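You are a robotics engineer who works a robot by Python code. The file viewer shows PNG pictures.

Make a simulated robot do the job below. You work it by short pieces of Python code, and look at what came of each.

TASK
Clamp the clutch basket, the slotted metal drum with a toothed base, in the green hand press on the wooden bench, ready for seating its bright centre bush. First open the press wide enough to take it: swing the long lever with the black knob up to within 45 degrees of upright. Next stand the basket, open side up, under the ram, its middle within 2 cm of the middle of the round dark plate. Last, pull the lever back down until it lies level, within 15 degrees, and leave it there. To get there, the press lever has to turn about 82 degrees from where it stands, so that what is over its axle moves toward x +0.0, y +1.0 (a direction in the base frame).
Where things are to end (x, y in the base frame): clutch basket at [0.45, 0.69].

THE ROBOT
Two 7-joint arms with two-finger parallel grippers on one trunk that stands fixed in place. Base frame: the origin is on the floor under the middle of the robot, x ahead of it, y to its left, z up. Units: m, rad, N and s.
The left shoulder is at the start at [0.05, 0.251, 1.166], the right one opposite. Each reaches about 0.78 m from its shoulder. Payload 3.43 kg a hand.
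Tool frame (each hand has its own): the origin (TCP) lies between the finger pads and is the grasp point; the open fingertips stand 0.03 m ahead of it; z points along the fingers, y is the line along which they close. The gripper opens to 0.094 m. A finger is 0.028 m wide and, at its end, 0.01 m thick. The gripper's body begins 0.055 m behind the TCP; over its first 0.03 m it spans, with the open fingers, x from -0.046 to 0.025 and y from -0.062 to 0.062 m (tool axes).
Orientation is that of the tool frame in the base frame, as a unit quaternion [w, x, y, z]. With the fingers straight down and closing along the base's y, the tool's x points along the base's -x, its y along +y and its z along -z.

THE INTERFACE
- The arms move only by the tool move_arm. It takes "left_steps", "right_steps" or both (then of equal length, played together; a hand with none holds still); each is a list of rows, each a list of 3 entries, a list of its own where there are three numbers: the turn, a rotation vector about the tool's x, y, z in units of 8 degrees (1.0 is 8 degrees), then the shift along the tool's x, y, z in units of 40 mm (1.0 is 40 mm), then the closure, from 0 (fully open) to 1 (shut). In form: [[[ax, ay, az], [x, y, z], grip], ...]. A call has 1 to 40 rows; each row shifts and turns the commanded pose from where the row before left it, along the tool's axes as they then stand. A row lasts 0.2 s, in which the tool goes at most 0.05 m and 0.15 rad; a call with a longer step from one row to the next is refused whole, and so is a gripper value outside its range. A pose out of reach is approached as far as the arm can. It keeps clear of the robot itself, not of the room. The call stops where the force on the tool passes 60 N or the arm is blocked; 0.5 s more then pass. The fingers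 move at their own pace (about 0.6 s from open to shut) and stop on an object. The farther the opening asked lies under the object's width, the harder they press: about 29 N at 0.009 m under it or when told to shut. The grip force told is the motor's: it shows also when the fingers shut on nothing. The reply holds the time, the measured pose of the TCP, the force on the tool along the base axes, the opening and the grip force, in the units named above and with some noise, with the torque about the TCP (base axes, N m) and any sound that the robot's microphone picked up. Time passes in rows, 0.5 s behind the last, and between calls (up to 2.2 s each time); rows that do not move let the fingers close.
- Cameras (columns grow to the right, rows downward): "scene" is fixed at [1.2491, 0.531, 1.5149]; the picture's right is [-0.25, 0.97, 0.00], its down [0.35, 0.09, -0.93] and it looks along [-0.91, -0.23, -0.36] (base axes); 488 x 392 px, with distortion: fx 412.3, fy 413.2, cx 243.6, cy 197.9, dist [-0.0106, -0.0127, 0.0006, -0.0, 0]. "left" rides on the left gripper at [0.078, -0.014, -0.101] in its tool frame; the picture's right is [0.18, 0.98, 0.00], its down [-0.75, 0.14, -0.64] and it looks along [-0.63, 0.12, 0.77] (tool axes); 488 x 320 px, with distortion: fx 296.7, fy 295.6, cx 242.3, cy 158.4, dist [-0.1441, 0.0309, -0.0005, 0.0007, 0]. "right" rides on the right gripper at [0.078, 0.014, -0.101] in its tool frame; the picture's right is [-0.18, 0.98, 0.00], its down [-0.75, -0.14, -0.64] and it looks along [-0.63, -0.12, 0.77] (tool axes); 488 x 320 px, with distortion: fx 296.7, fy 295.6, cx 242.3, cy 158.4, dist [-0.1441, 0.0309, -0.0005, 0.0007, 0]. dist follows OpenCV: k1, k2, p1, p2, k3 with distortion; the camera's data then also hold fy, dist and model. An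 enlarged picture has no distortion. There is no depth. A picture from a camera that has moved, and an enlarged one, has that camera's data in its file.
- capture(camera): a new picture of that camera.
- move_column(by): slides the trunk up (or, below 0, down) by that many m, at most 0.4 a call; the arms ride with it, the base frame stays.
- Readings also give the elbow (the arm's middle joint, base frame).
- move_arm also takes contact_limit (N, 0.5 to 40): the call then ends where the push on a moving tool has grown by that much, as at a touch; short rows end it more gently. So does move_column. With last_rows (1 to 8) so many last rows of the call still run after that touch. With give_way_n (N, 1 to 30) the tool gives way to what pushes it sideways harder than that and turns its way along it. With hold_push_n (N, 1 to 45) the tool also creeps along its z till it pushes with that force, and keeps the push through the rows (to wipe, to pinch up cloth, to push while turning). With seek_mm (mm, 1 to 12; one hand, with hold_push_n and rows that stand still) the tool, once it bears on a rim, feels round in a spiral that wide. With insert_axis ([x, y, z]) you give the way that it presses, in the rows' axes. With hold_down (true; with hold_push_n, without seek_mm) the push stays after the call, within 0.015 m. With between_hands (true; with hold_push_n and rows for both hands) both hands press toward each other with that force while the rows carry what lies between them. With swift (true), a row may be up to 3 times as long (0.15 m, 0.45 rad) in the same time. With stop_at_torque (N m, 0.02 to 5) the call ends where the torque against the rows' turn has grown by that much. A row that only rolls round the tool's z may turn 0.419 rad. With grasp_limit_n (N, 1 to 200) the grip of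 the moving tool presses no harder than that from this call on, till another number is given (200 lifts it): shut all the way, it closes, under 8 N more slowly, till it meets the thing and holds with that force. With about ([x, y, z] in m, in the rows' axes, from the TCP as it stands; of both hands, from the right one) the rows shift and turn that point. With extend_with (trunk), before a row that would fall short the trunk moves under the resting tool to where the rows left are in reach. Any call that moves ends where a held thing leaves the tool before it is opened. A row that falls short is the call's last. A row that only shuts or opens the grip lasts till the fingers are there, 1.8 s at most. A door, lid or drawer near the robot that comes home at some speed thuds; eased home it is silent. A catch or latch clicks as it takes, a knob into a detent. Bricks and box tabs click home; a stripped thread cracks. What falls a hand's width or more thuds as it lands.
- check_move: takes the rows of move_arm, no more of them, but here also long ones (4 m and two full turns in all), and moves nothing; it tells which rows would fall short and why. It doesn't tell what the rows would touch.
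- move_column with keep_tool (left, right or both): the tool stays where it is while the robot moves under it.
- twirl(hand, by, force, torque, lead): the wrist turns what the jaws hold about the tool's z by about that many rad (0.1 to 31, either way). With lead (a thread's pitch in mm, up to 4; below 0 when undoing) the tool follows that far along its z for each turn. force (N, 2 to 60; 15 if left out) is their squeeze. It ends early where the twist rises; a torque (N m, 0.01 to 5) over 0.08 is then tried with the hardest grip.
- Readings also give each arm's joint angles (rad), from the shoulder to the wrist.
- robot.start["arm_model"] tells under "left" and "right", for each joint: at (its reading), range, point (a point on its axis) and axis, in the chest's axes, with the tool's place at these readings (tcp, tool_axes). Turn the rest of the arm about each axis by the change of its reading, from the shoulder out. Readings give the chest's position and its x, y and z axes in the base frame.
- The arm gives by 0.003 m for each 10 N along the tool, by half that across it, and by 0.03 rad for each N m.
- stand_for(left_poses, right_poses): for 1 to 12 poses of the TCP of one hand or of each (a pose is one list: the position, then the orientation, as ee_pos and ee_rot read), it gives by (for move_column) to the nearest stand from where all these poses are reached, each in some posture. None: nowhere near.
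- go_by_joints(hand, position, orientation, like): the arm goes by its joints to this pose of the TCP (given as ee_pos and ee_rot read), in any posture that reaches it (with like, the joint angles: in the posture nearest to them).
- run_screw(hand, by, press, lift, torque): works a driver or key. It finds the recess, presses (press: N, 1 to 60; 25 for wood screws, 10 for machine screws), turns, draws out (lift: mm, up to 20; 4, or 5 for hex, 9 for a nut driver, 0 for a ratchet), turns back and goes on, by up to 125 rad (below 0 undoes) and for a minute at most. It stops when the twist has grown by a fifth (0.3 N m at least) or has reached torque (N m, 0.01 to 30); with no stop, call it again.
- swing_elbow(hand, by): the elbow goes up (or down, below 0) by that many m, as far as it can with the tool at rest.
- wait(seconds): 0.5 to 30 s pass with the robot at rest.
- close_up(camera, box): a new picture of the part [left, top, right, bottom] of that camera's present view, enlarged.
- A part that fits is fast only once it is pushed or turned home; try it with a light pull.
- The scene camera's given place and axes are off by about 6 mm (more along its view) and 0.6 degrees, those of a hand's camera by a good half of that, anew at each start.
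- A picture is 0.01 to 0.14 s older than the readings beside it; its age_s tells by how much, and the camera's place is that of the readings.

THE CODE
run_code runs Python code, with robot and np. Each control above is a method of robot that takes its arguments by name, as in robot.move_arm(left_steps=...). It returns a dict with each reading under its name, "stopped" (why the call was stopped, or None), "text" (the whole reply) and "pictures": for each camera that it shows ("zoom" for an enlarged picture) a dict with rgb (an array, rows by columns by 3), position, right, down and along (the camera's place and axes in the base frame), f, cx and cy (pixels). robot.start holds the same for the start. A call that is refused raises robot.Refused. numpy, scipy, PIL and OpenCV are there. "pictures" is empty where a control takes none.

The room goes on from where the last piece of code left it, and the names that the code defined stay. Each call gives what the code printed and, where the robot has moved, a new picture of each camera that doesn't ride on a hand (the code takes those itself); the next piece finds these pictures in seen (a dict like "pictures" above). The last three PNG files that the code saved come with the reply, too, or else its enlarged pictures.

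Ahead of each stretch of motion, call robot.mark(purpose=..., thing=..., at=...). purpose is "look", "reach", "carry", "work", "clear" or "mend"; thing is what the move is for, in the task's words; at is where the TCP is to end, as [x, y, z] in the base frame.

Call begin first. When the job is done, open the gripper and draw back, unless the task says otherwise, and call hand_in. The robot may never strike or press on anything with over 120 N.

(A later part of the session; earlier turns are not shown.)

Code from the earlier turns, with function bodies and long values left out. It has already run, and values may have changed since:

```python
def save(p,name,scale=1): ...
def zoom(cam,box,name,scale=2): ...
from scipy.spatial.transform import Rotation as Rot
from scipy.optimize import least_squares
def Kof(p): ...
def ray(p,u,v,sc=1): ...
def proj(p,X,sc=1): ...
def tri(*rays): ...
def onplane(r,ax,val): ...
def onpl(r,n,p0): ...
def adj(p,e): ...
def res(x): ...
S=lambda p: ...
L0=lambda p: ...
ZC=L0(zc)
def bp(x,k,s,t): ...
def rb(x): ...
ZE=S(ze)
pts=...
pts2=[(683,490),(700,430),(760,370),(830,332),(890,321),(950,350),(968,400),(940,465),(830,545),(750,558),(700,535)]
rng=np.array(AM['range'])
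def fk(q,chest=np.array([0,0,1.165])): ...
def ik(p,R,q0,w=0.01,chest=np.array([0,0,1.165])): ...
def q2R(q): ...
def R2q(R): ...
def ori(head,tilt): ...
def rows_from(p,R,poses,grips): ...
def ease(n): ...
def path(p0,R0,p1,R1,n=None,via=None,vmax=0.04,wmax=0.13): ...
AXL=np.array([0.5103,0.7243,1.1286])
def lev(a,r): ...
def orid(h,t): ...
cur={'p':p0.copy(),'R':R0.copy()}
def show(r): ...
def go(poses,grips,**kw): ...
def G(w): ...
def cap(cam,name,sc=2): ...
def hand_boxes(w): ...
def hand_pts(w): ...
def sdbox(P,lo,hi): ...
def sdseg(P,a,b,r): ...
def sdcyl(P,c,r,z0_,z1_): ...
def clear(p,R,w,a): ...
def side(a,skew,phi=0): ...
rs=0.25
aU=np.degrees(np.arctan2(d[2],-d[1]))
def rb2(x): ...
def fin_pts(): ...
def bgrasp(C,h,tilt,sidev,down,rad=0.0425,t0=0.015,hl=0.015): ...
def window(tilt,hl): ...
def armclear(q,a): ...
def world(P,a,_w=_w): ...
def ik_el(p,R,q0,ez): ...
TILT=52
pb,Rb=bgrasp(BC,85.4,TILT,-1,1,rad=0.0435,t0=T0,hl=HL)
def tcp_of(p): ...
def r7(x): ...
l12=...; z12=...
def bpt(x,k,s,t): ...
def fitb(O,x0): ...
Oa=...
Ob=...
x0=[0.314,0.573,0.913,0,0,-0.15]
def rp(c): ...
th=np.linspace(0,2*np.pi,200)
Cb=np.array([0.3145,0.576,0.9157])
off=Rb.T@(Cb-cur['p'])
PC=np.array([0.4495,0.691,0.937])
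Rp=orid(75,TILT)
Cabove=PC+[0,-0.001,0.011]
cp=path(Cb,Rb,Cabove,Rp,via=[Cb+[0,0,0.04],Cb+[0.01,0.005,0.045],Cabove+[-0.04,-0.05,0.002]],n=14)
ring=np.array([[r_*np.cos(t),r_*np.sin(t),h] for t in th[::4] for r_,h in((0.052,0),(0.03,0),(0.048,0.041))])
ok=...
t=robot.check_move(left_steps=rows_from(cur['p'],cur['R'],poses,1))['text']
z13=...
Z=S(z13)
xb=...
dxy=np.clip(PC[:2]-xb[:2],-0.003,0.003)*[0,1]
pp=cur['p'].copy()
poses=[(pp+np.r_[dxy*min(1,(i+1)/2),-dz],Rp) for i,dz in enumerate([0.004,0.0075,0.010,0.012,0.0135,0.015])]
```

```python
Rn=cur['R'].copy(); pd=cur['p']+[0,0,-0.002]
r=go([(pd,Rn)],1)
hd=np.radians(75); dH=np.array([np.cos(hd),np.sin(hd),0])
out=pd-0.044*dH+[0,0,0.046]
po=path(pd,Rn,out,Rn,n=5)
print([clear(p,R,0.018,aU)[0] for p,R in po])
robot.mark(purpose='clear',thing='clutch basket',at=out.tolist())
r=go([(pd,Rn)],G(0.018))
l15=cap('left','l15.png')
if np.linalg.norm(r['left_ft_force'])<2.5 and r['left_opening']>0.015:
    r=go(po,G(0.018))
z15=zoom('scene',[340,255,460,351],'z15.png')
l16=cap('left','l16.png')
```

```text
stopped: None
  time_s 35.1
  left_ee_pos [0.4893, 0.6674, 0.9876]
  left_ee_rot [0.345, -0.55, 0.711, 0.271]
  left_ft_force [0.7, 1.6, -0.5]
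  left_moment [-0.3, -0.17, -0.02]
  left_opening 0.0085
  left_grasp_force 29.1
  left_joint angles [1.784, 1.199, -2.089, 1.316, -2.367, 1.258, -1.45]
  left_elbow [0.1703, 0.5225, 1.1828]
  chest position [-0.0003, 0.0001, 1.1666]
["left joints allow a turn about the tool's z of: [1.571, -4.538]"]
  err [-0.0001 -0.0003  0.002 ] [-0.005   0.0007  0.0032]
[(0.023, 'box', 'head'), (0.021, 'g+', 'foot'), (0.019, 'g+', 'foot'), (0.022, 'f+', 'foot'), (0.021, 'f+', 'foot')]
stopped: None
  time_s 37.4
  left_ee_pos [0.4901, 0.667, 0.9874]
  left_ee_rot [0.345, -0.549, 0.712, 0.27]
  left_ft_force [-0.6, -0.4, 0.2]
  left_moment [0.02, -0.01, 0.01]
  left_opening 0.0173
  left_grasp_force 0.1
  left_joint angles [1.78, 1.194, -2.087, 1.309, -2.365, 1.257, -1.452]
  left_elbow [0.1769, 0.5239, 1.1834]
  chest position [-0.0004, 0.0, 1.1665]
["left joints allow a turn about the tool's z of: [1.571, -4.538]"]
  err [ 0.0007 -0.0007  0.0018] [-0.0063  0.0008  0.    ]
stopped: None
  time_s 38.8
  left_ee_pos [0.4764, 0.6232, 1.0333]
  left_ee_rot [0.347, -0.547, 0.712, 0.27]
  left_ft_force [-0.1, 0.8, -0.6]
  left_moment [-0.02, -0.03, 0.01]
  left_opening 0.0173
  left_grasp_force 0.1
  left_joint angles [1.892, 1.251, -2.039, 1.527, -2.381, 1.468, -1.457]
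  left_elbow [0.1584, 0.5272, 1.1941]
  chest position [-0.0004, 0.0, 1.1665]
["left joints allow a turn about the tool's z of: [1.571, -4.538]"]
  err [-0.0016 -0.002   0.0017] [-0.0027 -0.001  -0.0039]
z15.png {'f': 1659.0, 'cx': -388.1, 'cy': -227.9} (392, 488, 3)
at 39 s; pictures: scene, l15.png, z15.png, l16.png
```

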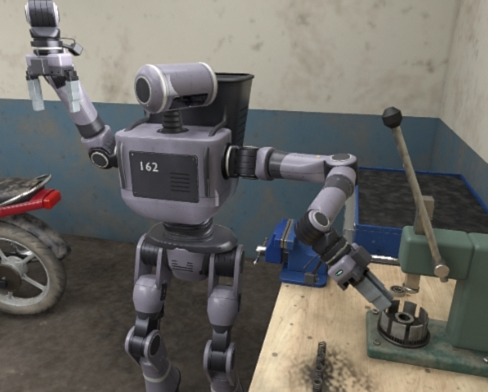

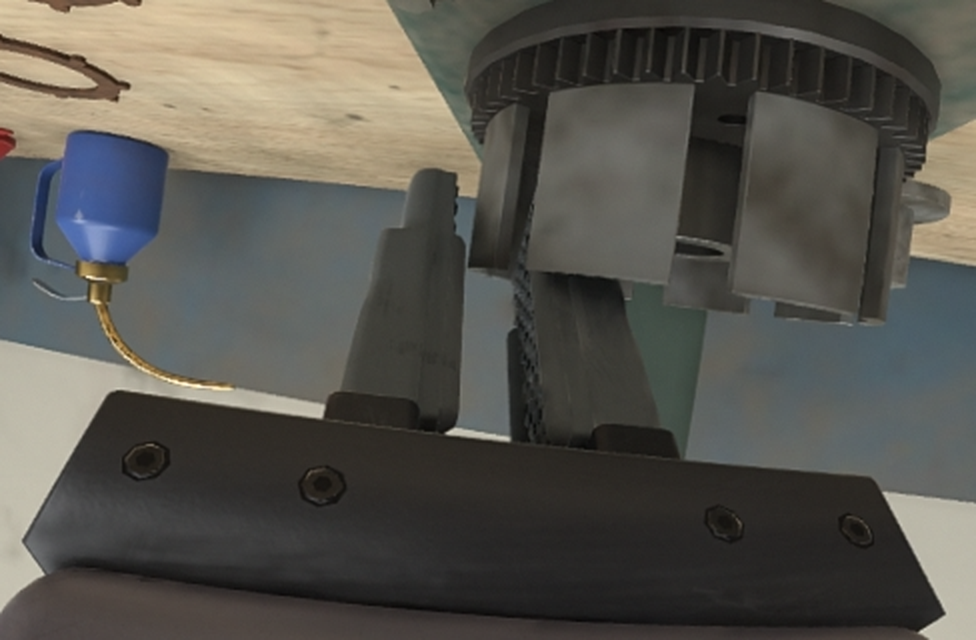

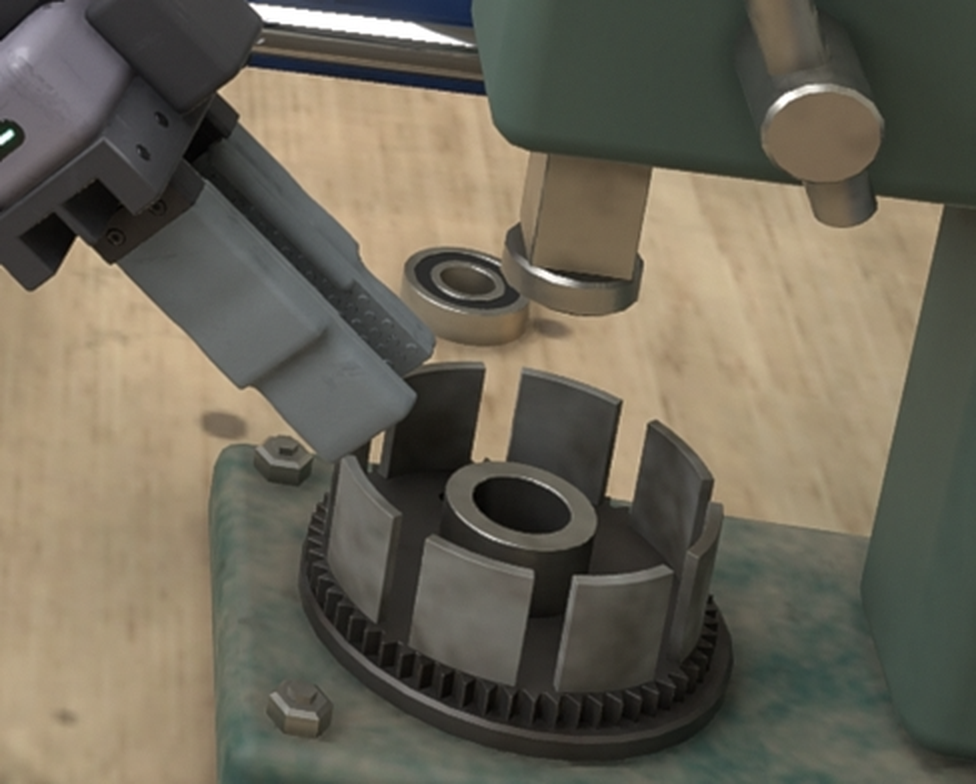

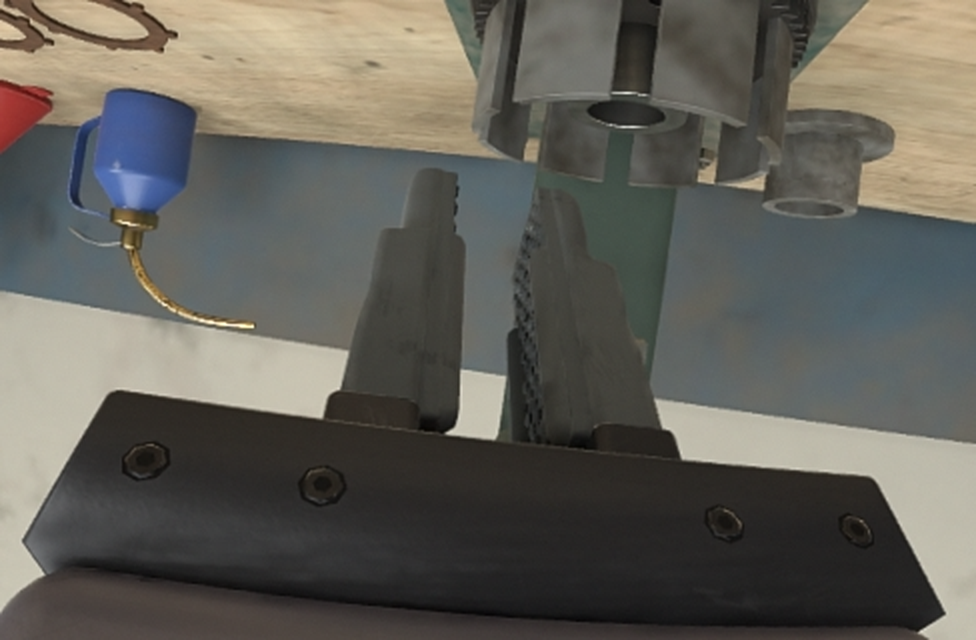

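```python
print('bush',tri(ray(S(z15),521,506,2),ray(l16,626,114,2)))
pm=np.array(r['left_ee_pos']); Rm=q2R(r['left_ee_rot']); pt,Rt=tcp_of(l16)
cur['p']=pm; cur['R']=Rot.from_matrix(np.stack([Rm,Rt,Rn])).mean().as_matrix()
qB=np.array(r['left_joint angles'])
plans={}
for sk_,phi in ((20,-15),(20,-25),(12,-22),(28,-25)):
    Rs=side(aU,sk_,phi); ps=lev(aU,rs); pre=ps-Rs[:,2]*0.065
    pa=path(cur['p'],cur['R'],pre,Rs,via=[cur['p']+[-0.04,-0.07,0.075],pre+[-0.07,-0.05,-0.05]],vmax=0.045,wmax=0.14)
    pin=path(pre,Rs,ps,Rs,vmax=0.027)
    aa=np.linspace(aU,-2,8)[1:]; sw=[(lev(a,rs),side(a,sk_,phi)) for a in aa]
    q=qB.copy(); E=[];M=[];C=[]
    for (p,R),a in zip(pa+pin+sw,[aU]*(len(pa)+len(pin))+list(aa)):
        q,e=ik(p,R,q); E.append(e); M.append(np.minimum(q-rng[:,0],rng[:,1]-q)); C.append((clear(p,R,0.05,a)[0],armclear(q,a)))
    print(sk_,phi,len(pa),round(max(E),3),np.min(M,0).round(2),min(c[0] for c in C[:len(pa)]),min(c[0] for c in C),min(c[1] for c in C),fk(q)[2][3])
    print('  ',robot.check_move(left_steps=rows_from(cur['p'],cur['R'],pa+pin+sw,0))['text'])
    plans[(sk_,phi)]=(pa,pin,ps,Rs)
```

```text
bush (array([0.4498, 0.6888, 0.9684]), [0.0013, 0.0013])
20 -15 19 0.0 [0.55 1.04 0.55 0.42 0.   0.32 1.56] (0.018, 'f+', 'foot') (0.016, 'g+', 'rod') (0.098, 'jaw') [0.0851 0.5473 1.1687]
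   every row is in reach
20 -25 19 0.0 [0.53 1.09 0.55 0.31 0.28 0.26 1.55] (0.018, 'f+', 'foot') (0.016, 'g+', 'rod') (0.114, 'cab') [0.0961 0.5457 1.1738]
   every row is in reach
12 -22 20 0.0 [0.56 1.01 0.55 0.48 0.34 0.34 1.55] (0.018, 'f+', 'foot') (0.016, 'g+', 'rod') (0.108, 'cab') [0.0743 0.5484 1.1678]
   every row is in reach
28 -25 18 0.03 [0.48 1.16 0.55 0.1  0.18 0.21 1.56] (0.019, 'f+', 'foot') (0.016, 'g+', 'knob') (0.112, 'knob') [0.1171 0.5414 1.18  ]
   left hand would fall short: row 18, 21 (row 18: the arm is stretched; short by 0.006 m and 0.035 rad; another posture of the arm reaches the last pose; with extend_with the robot looks for a place from which the rows are in reach)
at 39 s; pictures: scene
```

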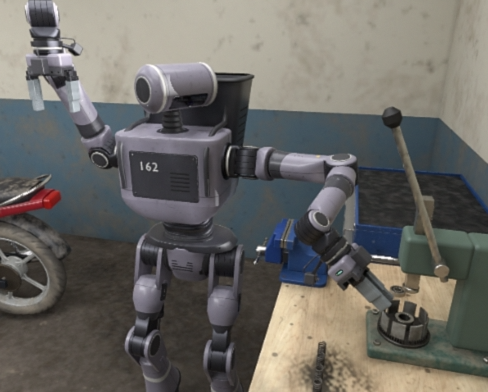

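```python
sk,phi=12,-22
pa,pin,ps,Rs=plans[(sk,phi)]
robot.mark(purpose='reach',thing='press lever',at=ps.tolist())
n=len(pa); ws=np.interp(np.arange(n),[0,2,10,n],[0.018,0.018,0.05,0.05])
r=go(pa,[G(w) for w in ws])
l17=cap('left','l17.png')
print(proj(l17,[lev(aU,x) for x in (0,0.1,0.2,0.25,0.281,0.297)],2))
```

```text
stopped: None
  time_s 43.4
  left_ee_pos [0.4499, 0.6396, 1.377]
  left_ee_rot [-0.04, 0.77, -0.273, 0.575]
  left_ft_force [-0.2, 2.0, 0.0]
  left_moment [-0.02, 0.01, 0.0]
  left_opening 0.0506
  left_grasp_force 0.1
  left_joint angles [2.351, 1.223, -1.381, 0.695, -1.272, 1.456, -1.096]
  left_elbow [0.1311, 0.5238, 1.2517]
  chest position [0.0, 0.001, 1.1658]
["left joints allow a turn about the tool's z of: [1.92, -4.014]"]
  err [-0.0015  0.0006 -0.0021] [-0.0024 -0.0032 -0.0013]
[[412.0346 481.8939]
 [428.7803 405.291 ]
 [458.6362 270.9445]
 [483.5649 160.8386]
 [504.8545  68.256 ]
 [518.2121  10.843 ]]
at 43 s; pictures: scene, l17.png
```

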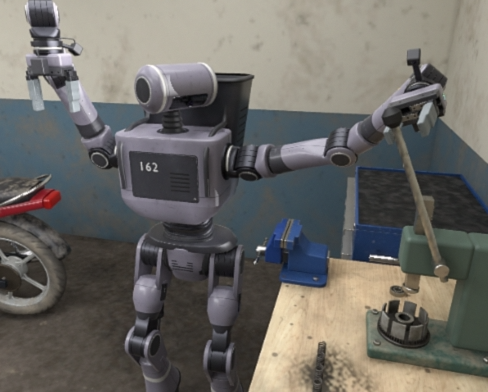

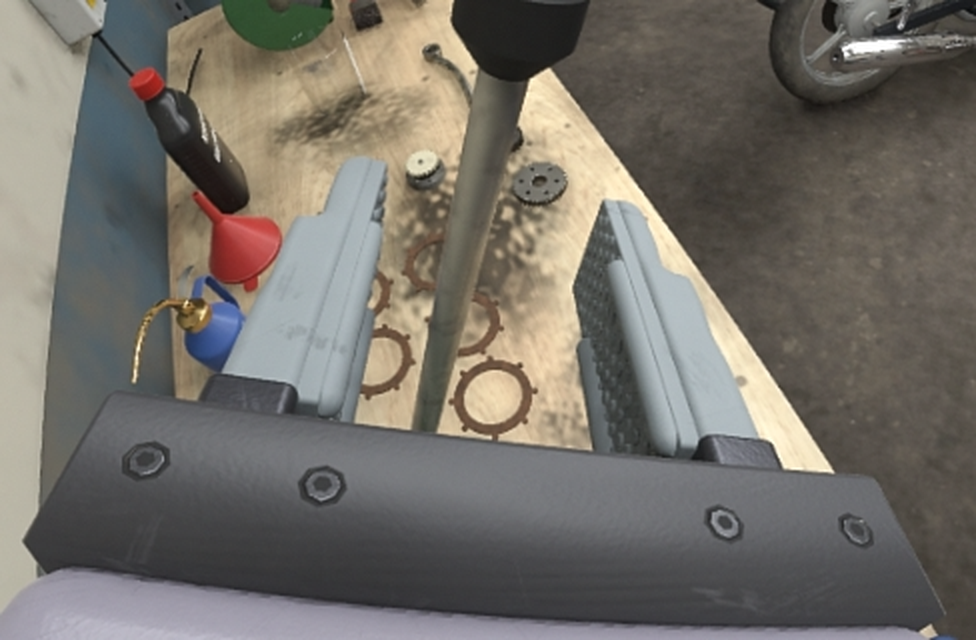

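```python
r=go(pin+[(ps,Rs)],[G(0.05)]*len(pin)+[1])
aE=-2.0
if not r['stopped'] and 0.01<r['left_opening']<0.025:
    poses=[(lev(aU+(aE-aU)*s,rs),side(aU+(aE-aU)*s,sk,phi)) for s in ease(18)]
    robot.mark(purpose='work',thing='press lever',at=poses[-1][0].tolist())
    r=go(poses,1)
z18=zoom('scene',[250,190,488,381],'z18.png')
l18=cap('left','l18.png')
```

```text
stopped: None
  time_s 45.3
  left_ee_pos [0.5091, 0.6237, 1.3561]
  left_ee_rot [-0.041, 0.77, -0.273, 0.575]
  left_ft_force [-1.0, -2.4, 0.5]
  left_moment [0.05, 0.01, 0.01]
  left_opening 0.0181
  left_grasp_force 28.4
  left_joint angles [2.204, 1.147, -1.372, 0.646, -1.211, 1.326, -1.126]
  left_elbow [0.1622, 0.515, 1.2529]
  chest position [0.0, 0.0008, 1.1657]
["left joints allow a turn about the tool's z of: [1.745, -4.189]"]
  err [-0.0012  0.0009 -0.001 ] [-0.0009 -0.0037 -0.0002]
stopped: None
  time_s 49.3
  left_ee_pos [0.5082, 0.476, 1.1196]
  left_ee_rot [-0.47, 0.613, -0.547, 0.324]
  left_ft_force [-1.1, 3.9, 1.1]
  left_moment [0.21, -0.09, -0.02]
  left_opening 0.0181
  left_grasp_force 28.5
  left_joint angles [1.735, 1.566, -1.663, 2.042, -2.539, 0.819, -0.579]
  left_elbow [0.0732, 0.5494, 1.1668]
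  chest position [-0.0003, 0.0014, 1.1658]
["left joints allow a turn about the tool's z of: [2.443, -3.491]"]
  err [-0.0021  0.0015 -0.0003] [ 0.0069 -0.0095 -0.0016]
z18.png {'f': 837.1, 'cx': -13.1, 'cy': 16.8} (392, 488, 3)
at 49 s; pictures: scene, z18.png, l18.png
```

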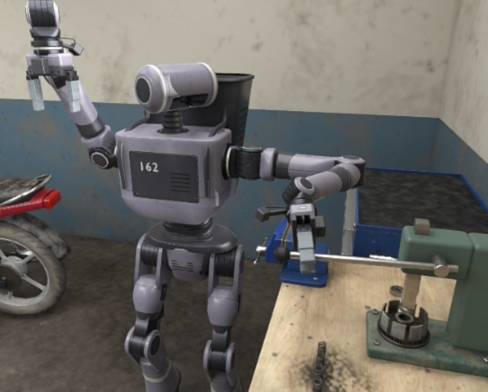

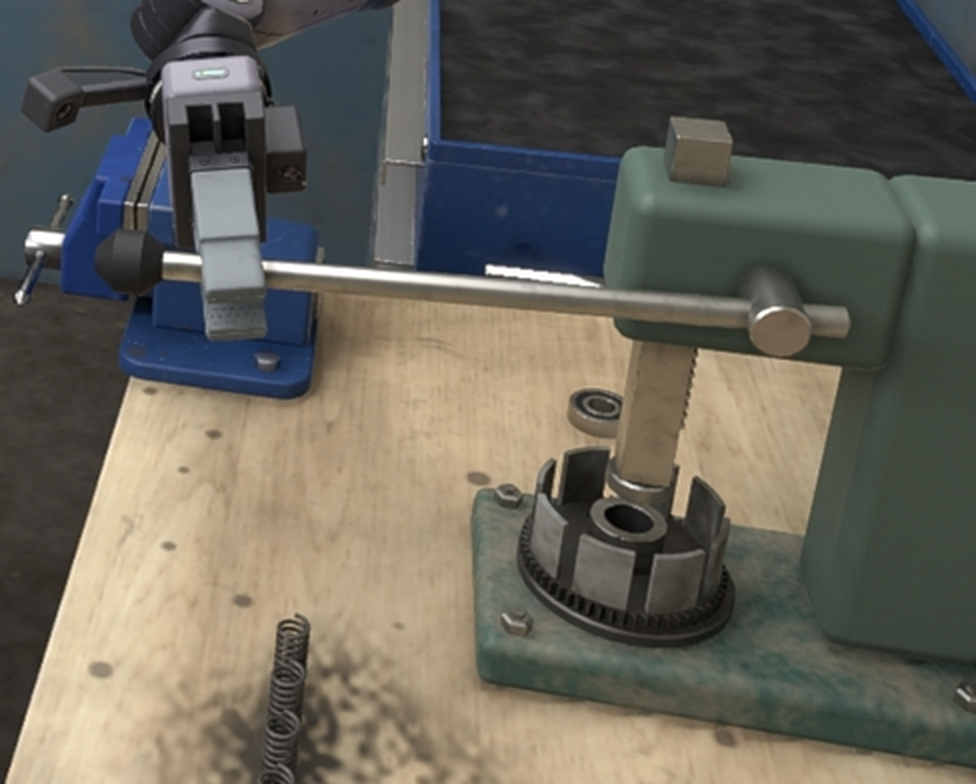

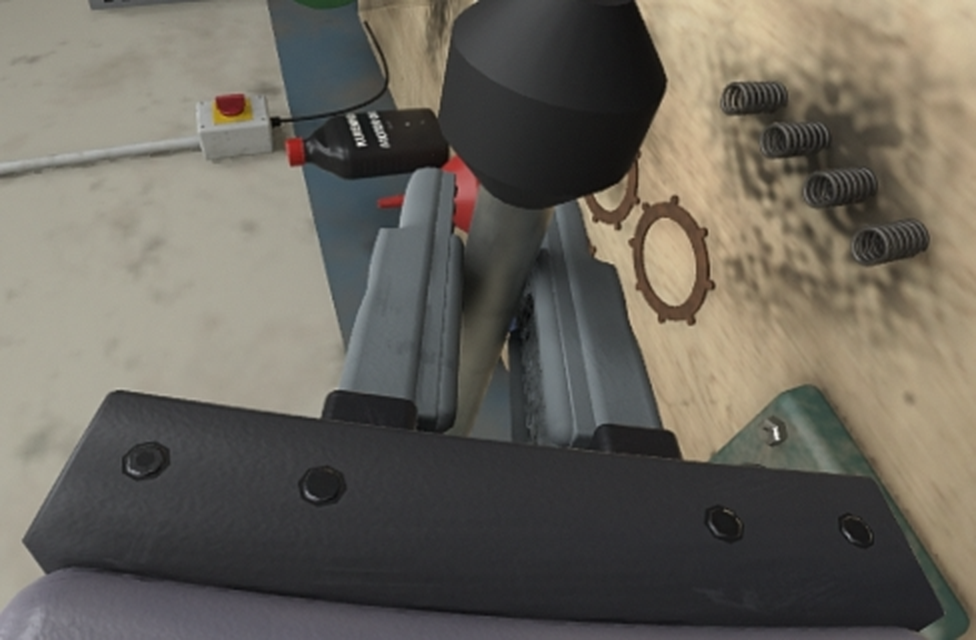

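```python
pE,RE=cur['p'].copy(),cur['R'].copy()
end=pE-RE[:,2]*0.11+[0,-0.005,0.05]; Rend=side(aE,sk,-34)
po=path(pE,RE,end,Rend,via=[pE-RE[:,2]*0.09],vmax=0.035)
ws=np.interp(np.arange(len(po)),[0,3],[0.07,0.094])
q=np.array(r['left_joint angles'])
for (p,R),w in zip(po,ws):
    q,e=ik(p,R,q); print(p,q.round(2),round(e,3),clear(p,R,w,aE)[0],armclear(q,aE))
t=robot.check_move(left_steps=rows_from(pE,RE,po,0))['text']; print(t)
if t.startswith('every'):
    robot.mark(purpose='clear',thing='press lever',at=end.tolist())
    r=go([(pE,RE)]+po,[G(0.06)]+[max(0,G(w)) for w in ws])
z19=zoom('scene',[250,190,488,381],'z19.png')
z20=zoom('scene',[340,255,460,351],'z20.png')
```

```text
[0.487  0.4687 1.1303] [ 1.77  1.61 -1.62  2.12 -2.43  0.91 -0.66] 0.0 (0.027, 'f+', 'rod') (0.106, 'cab')
[0.4579 0.461  1.1477] [ 1.82  1.66 -1.56  2.2  -2.3   1.03 -0.75] 0.0 (0.035, 'f+', 'knob') (0.103, 'cab')
[0.4332 0.4537 1.1699] [ 1.88  1.68 -1.48  2.25 -2.15  1.17 -0.83] 0.0 (0.055, 'f+', 'knob') (0.103, 'cab')
[0.4175 0.4483 1.1926] [ 1.93  1.66 -1.41  2.25 -2.03  1.31 -0.89] 0.0 (0.075, 'f+', 'knob') (0.106, 'cab')
[0.4105 0.4452 1.2094] [ 1.97  1.62 -1.36  2.23 -1.97  1.4  -0.92] 0.0 (0.088, 'f+', 'knob') (0.11, 'cab')
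every row is in reach
stopped: None
  time_s 51.8
  left_ee_pos [0.4122, 0.4466, 1.2091]
  left_ee_rot [-0.406, 0.648, -0.592, 0.255]
  left_ft_force [0.2, -0.6, -0.1]
  left_moment [0.03, -0.02, 0.01]
  left_opening 0.0941
  left_grasp_force 0.0
  left_joint angles [1.923, 1.627, -1.319, 2.225, -1.967, 1.388, -0.92]
  left_elbow [0.0503, 0.5481, 1.1713]
  chest position [0.0, 0.0011, 1.1657]
["left joints allow a turn about the tool's z of: [2.094, -3.84]"]
  err [ 0.0017  0.0014 -0.0003] [-0.0003  0.0011 -0.0031]
z19.png {'f': 837.1, 'cx': -13.1, 'cy': 16.8} (392, 488, 3)
z20.png {'f': 1659.0, 'cx': -388.1, 'cy': -227.9} (392, 488, 3)
at 52 s; pictures: scene, z19.png, z20.png
```

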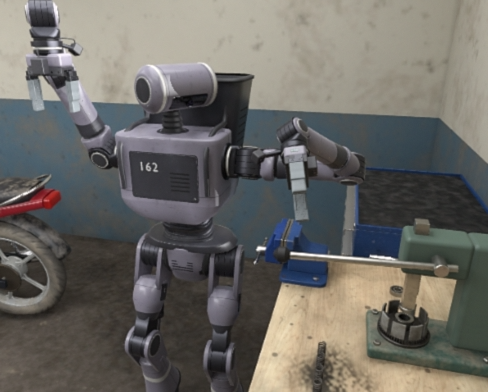

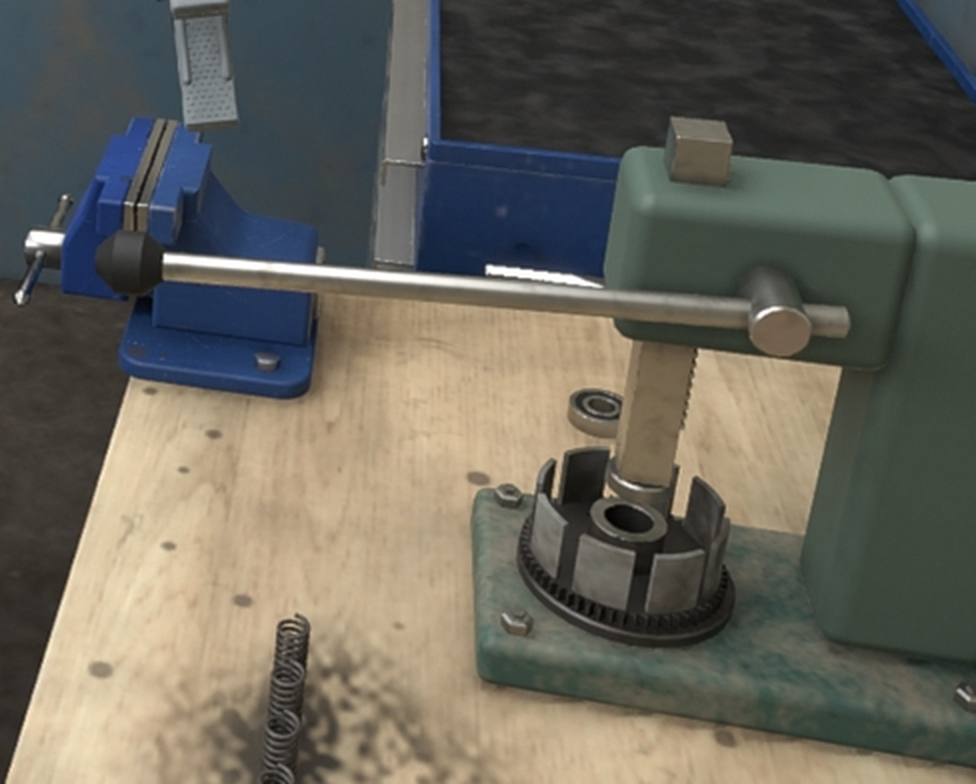

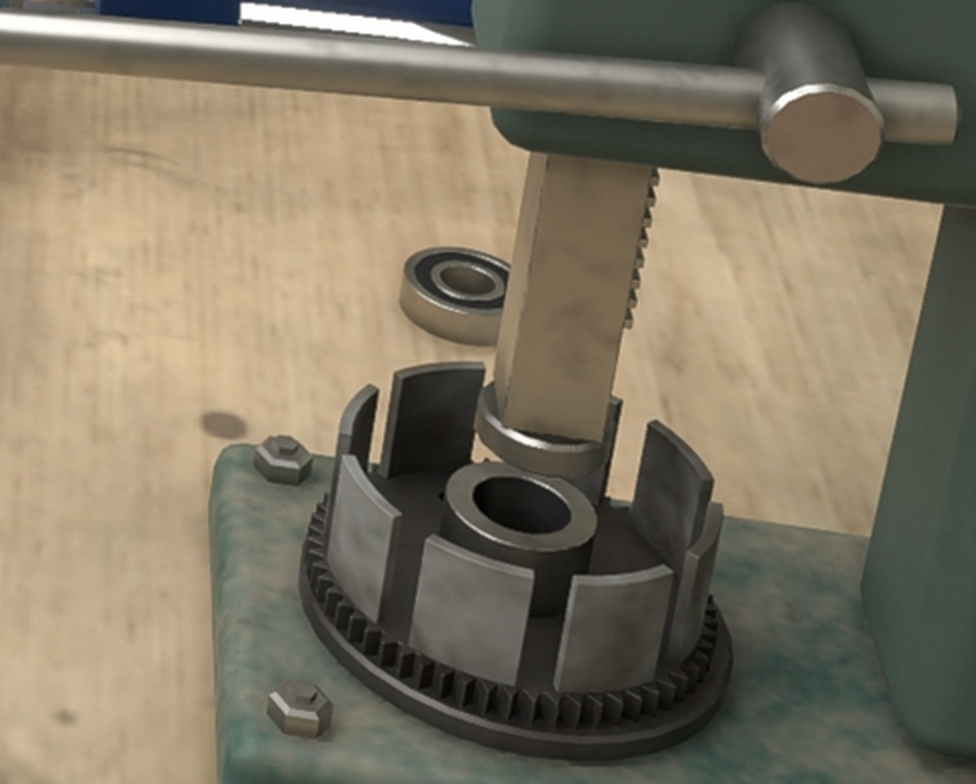

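```python
kn=onplane(ray(S(z19),130,263,2),0,AXL[0]); d=kn-AXL
print('lever deg',np.degrees(np.arctan2(d[2],-d[1])),np.linalg.norm(d))
print('bush',onplane(ray(S(z20),521,506,2),2,0.9675),'foot',onplane(ray(S(z20),555,474,2),0,0.466))
```

```text
lever deg -2.587885818787097 0.29768427179041745
bush [0.4508 0.6884 0.9675] foot [0.466  0.6922 0.9893]
at 52 s; pictures: none, as the robot has not moved
```

Request:
hand_in()

```text
Handed in.
```

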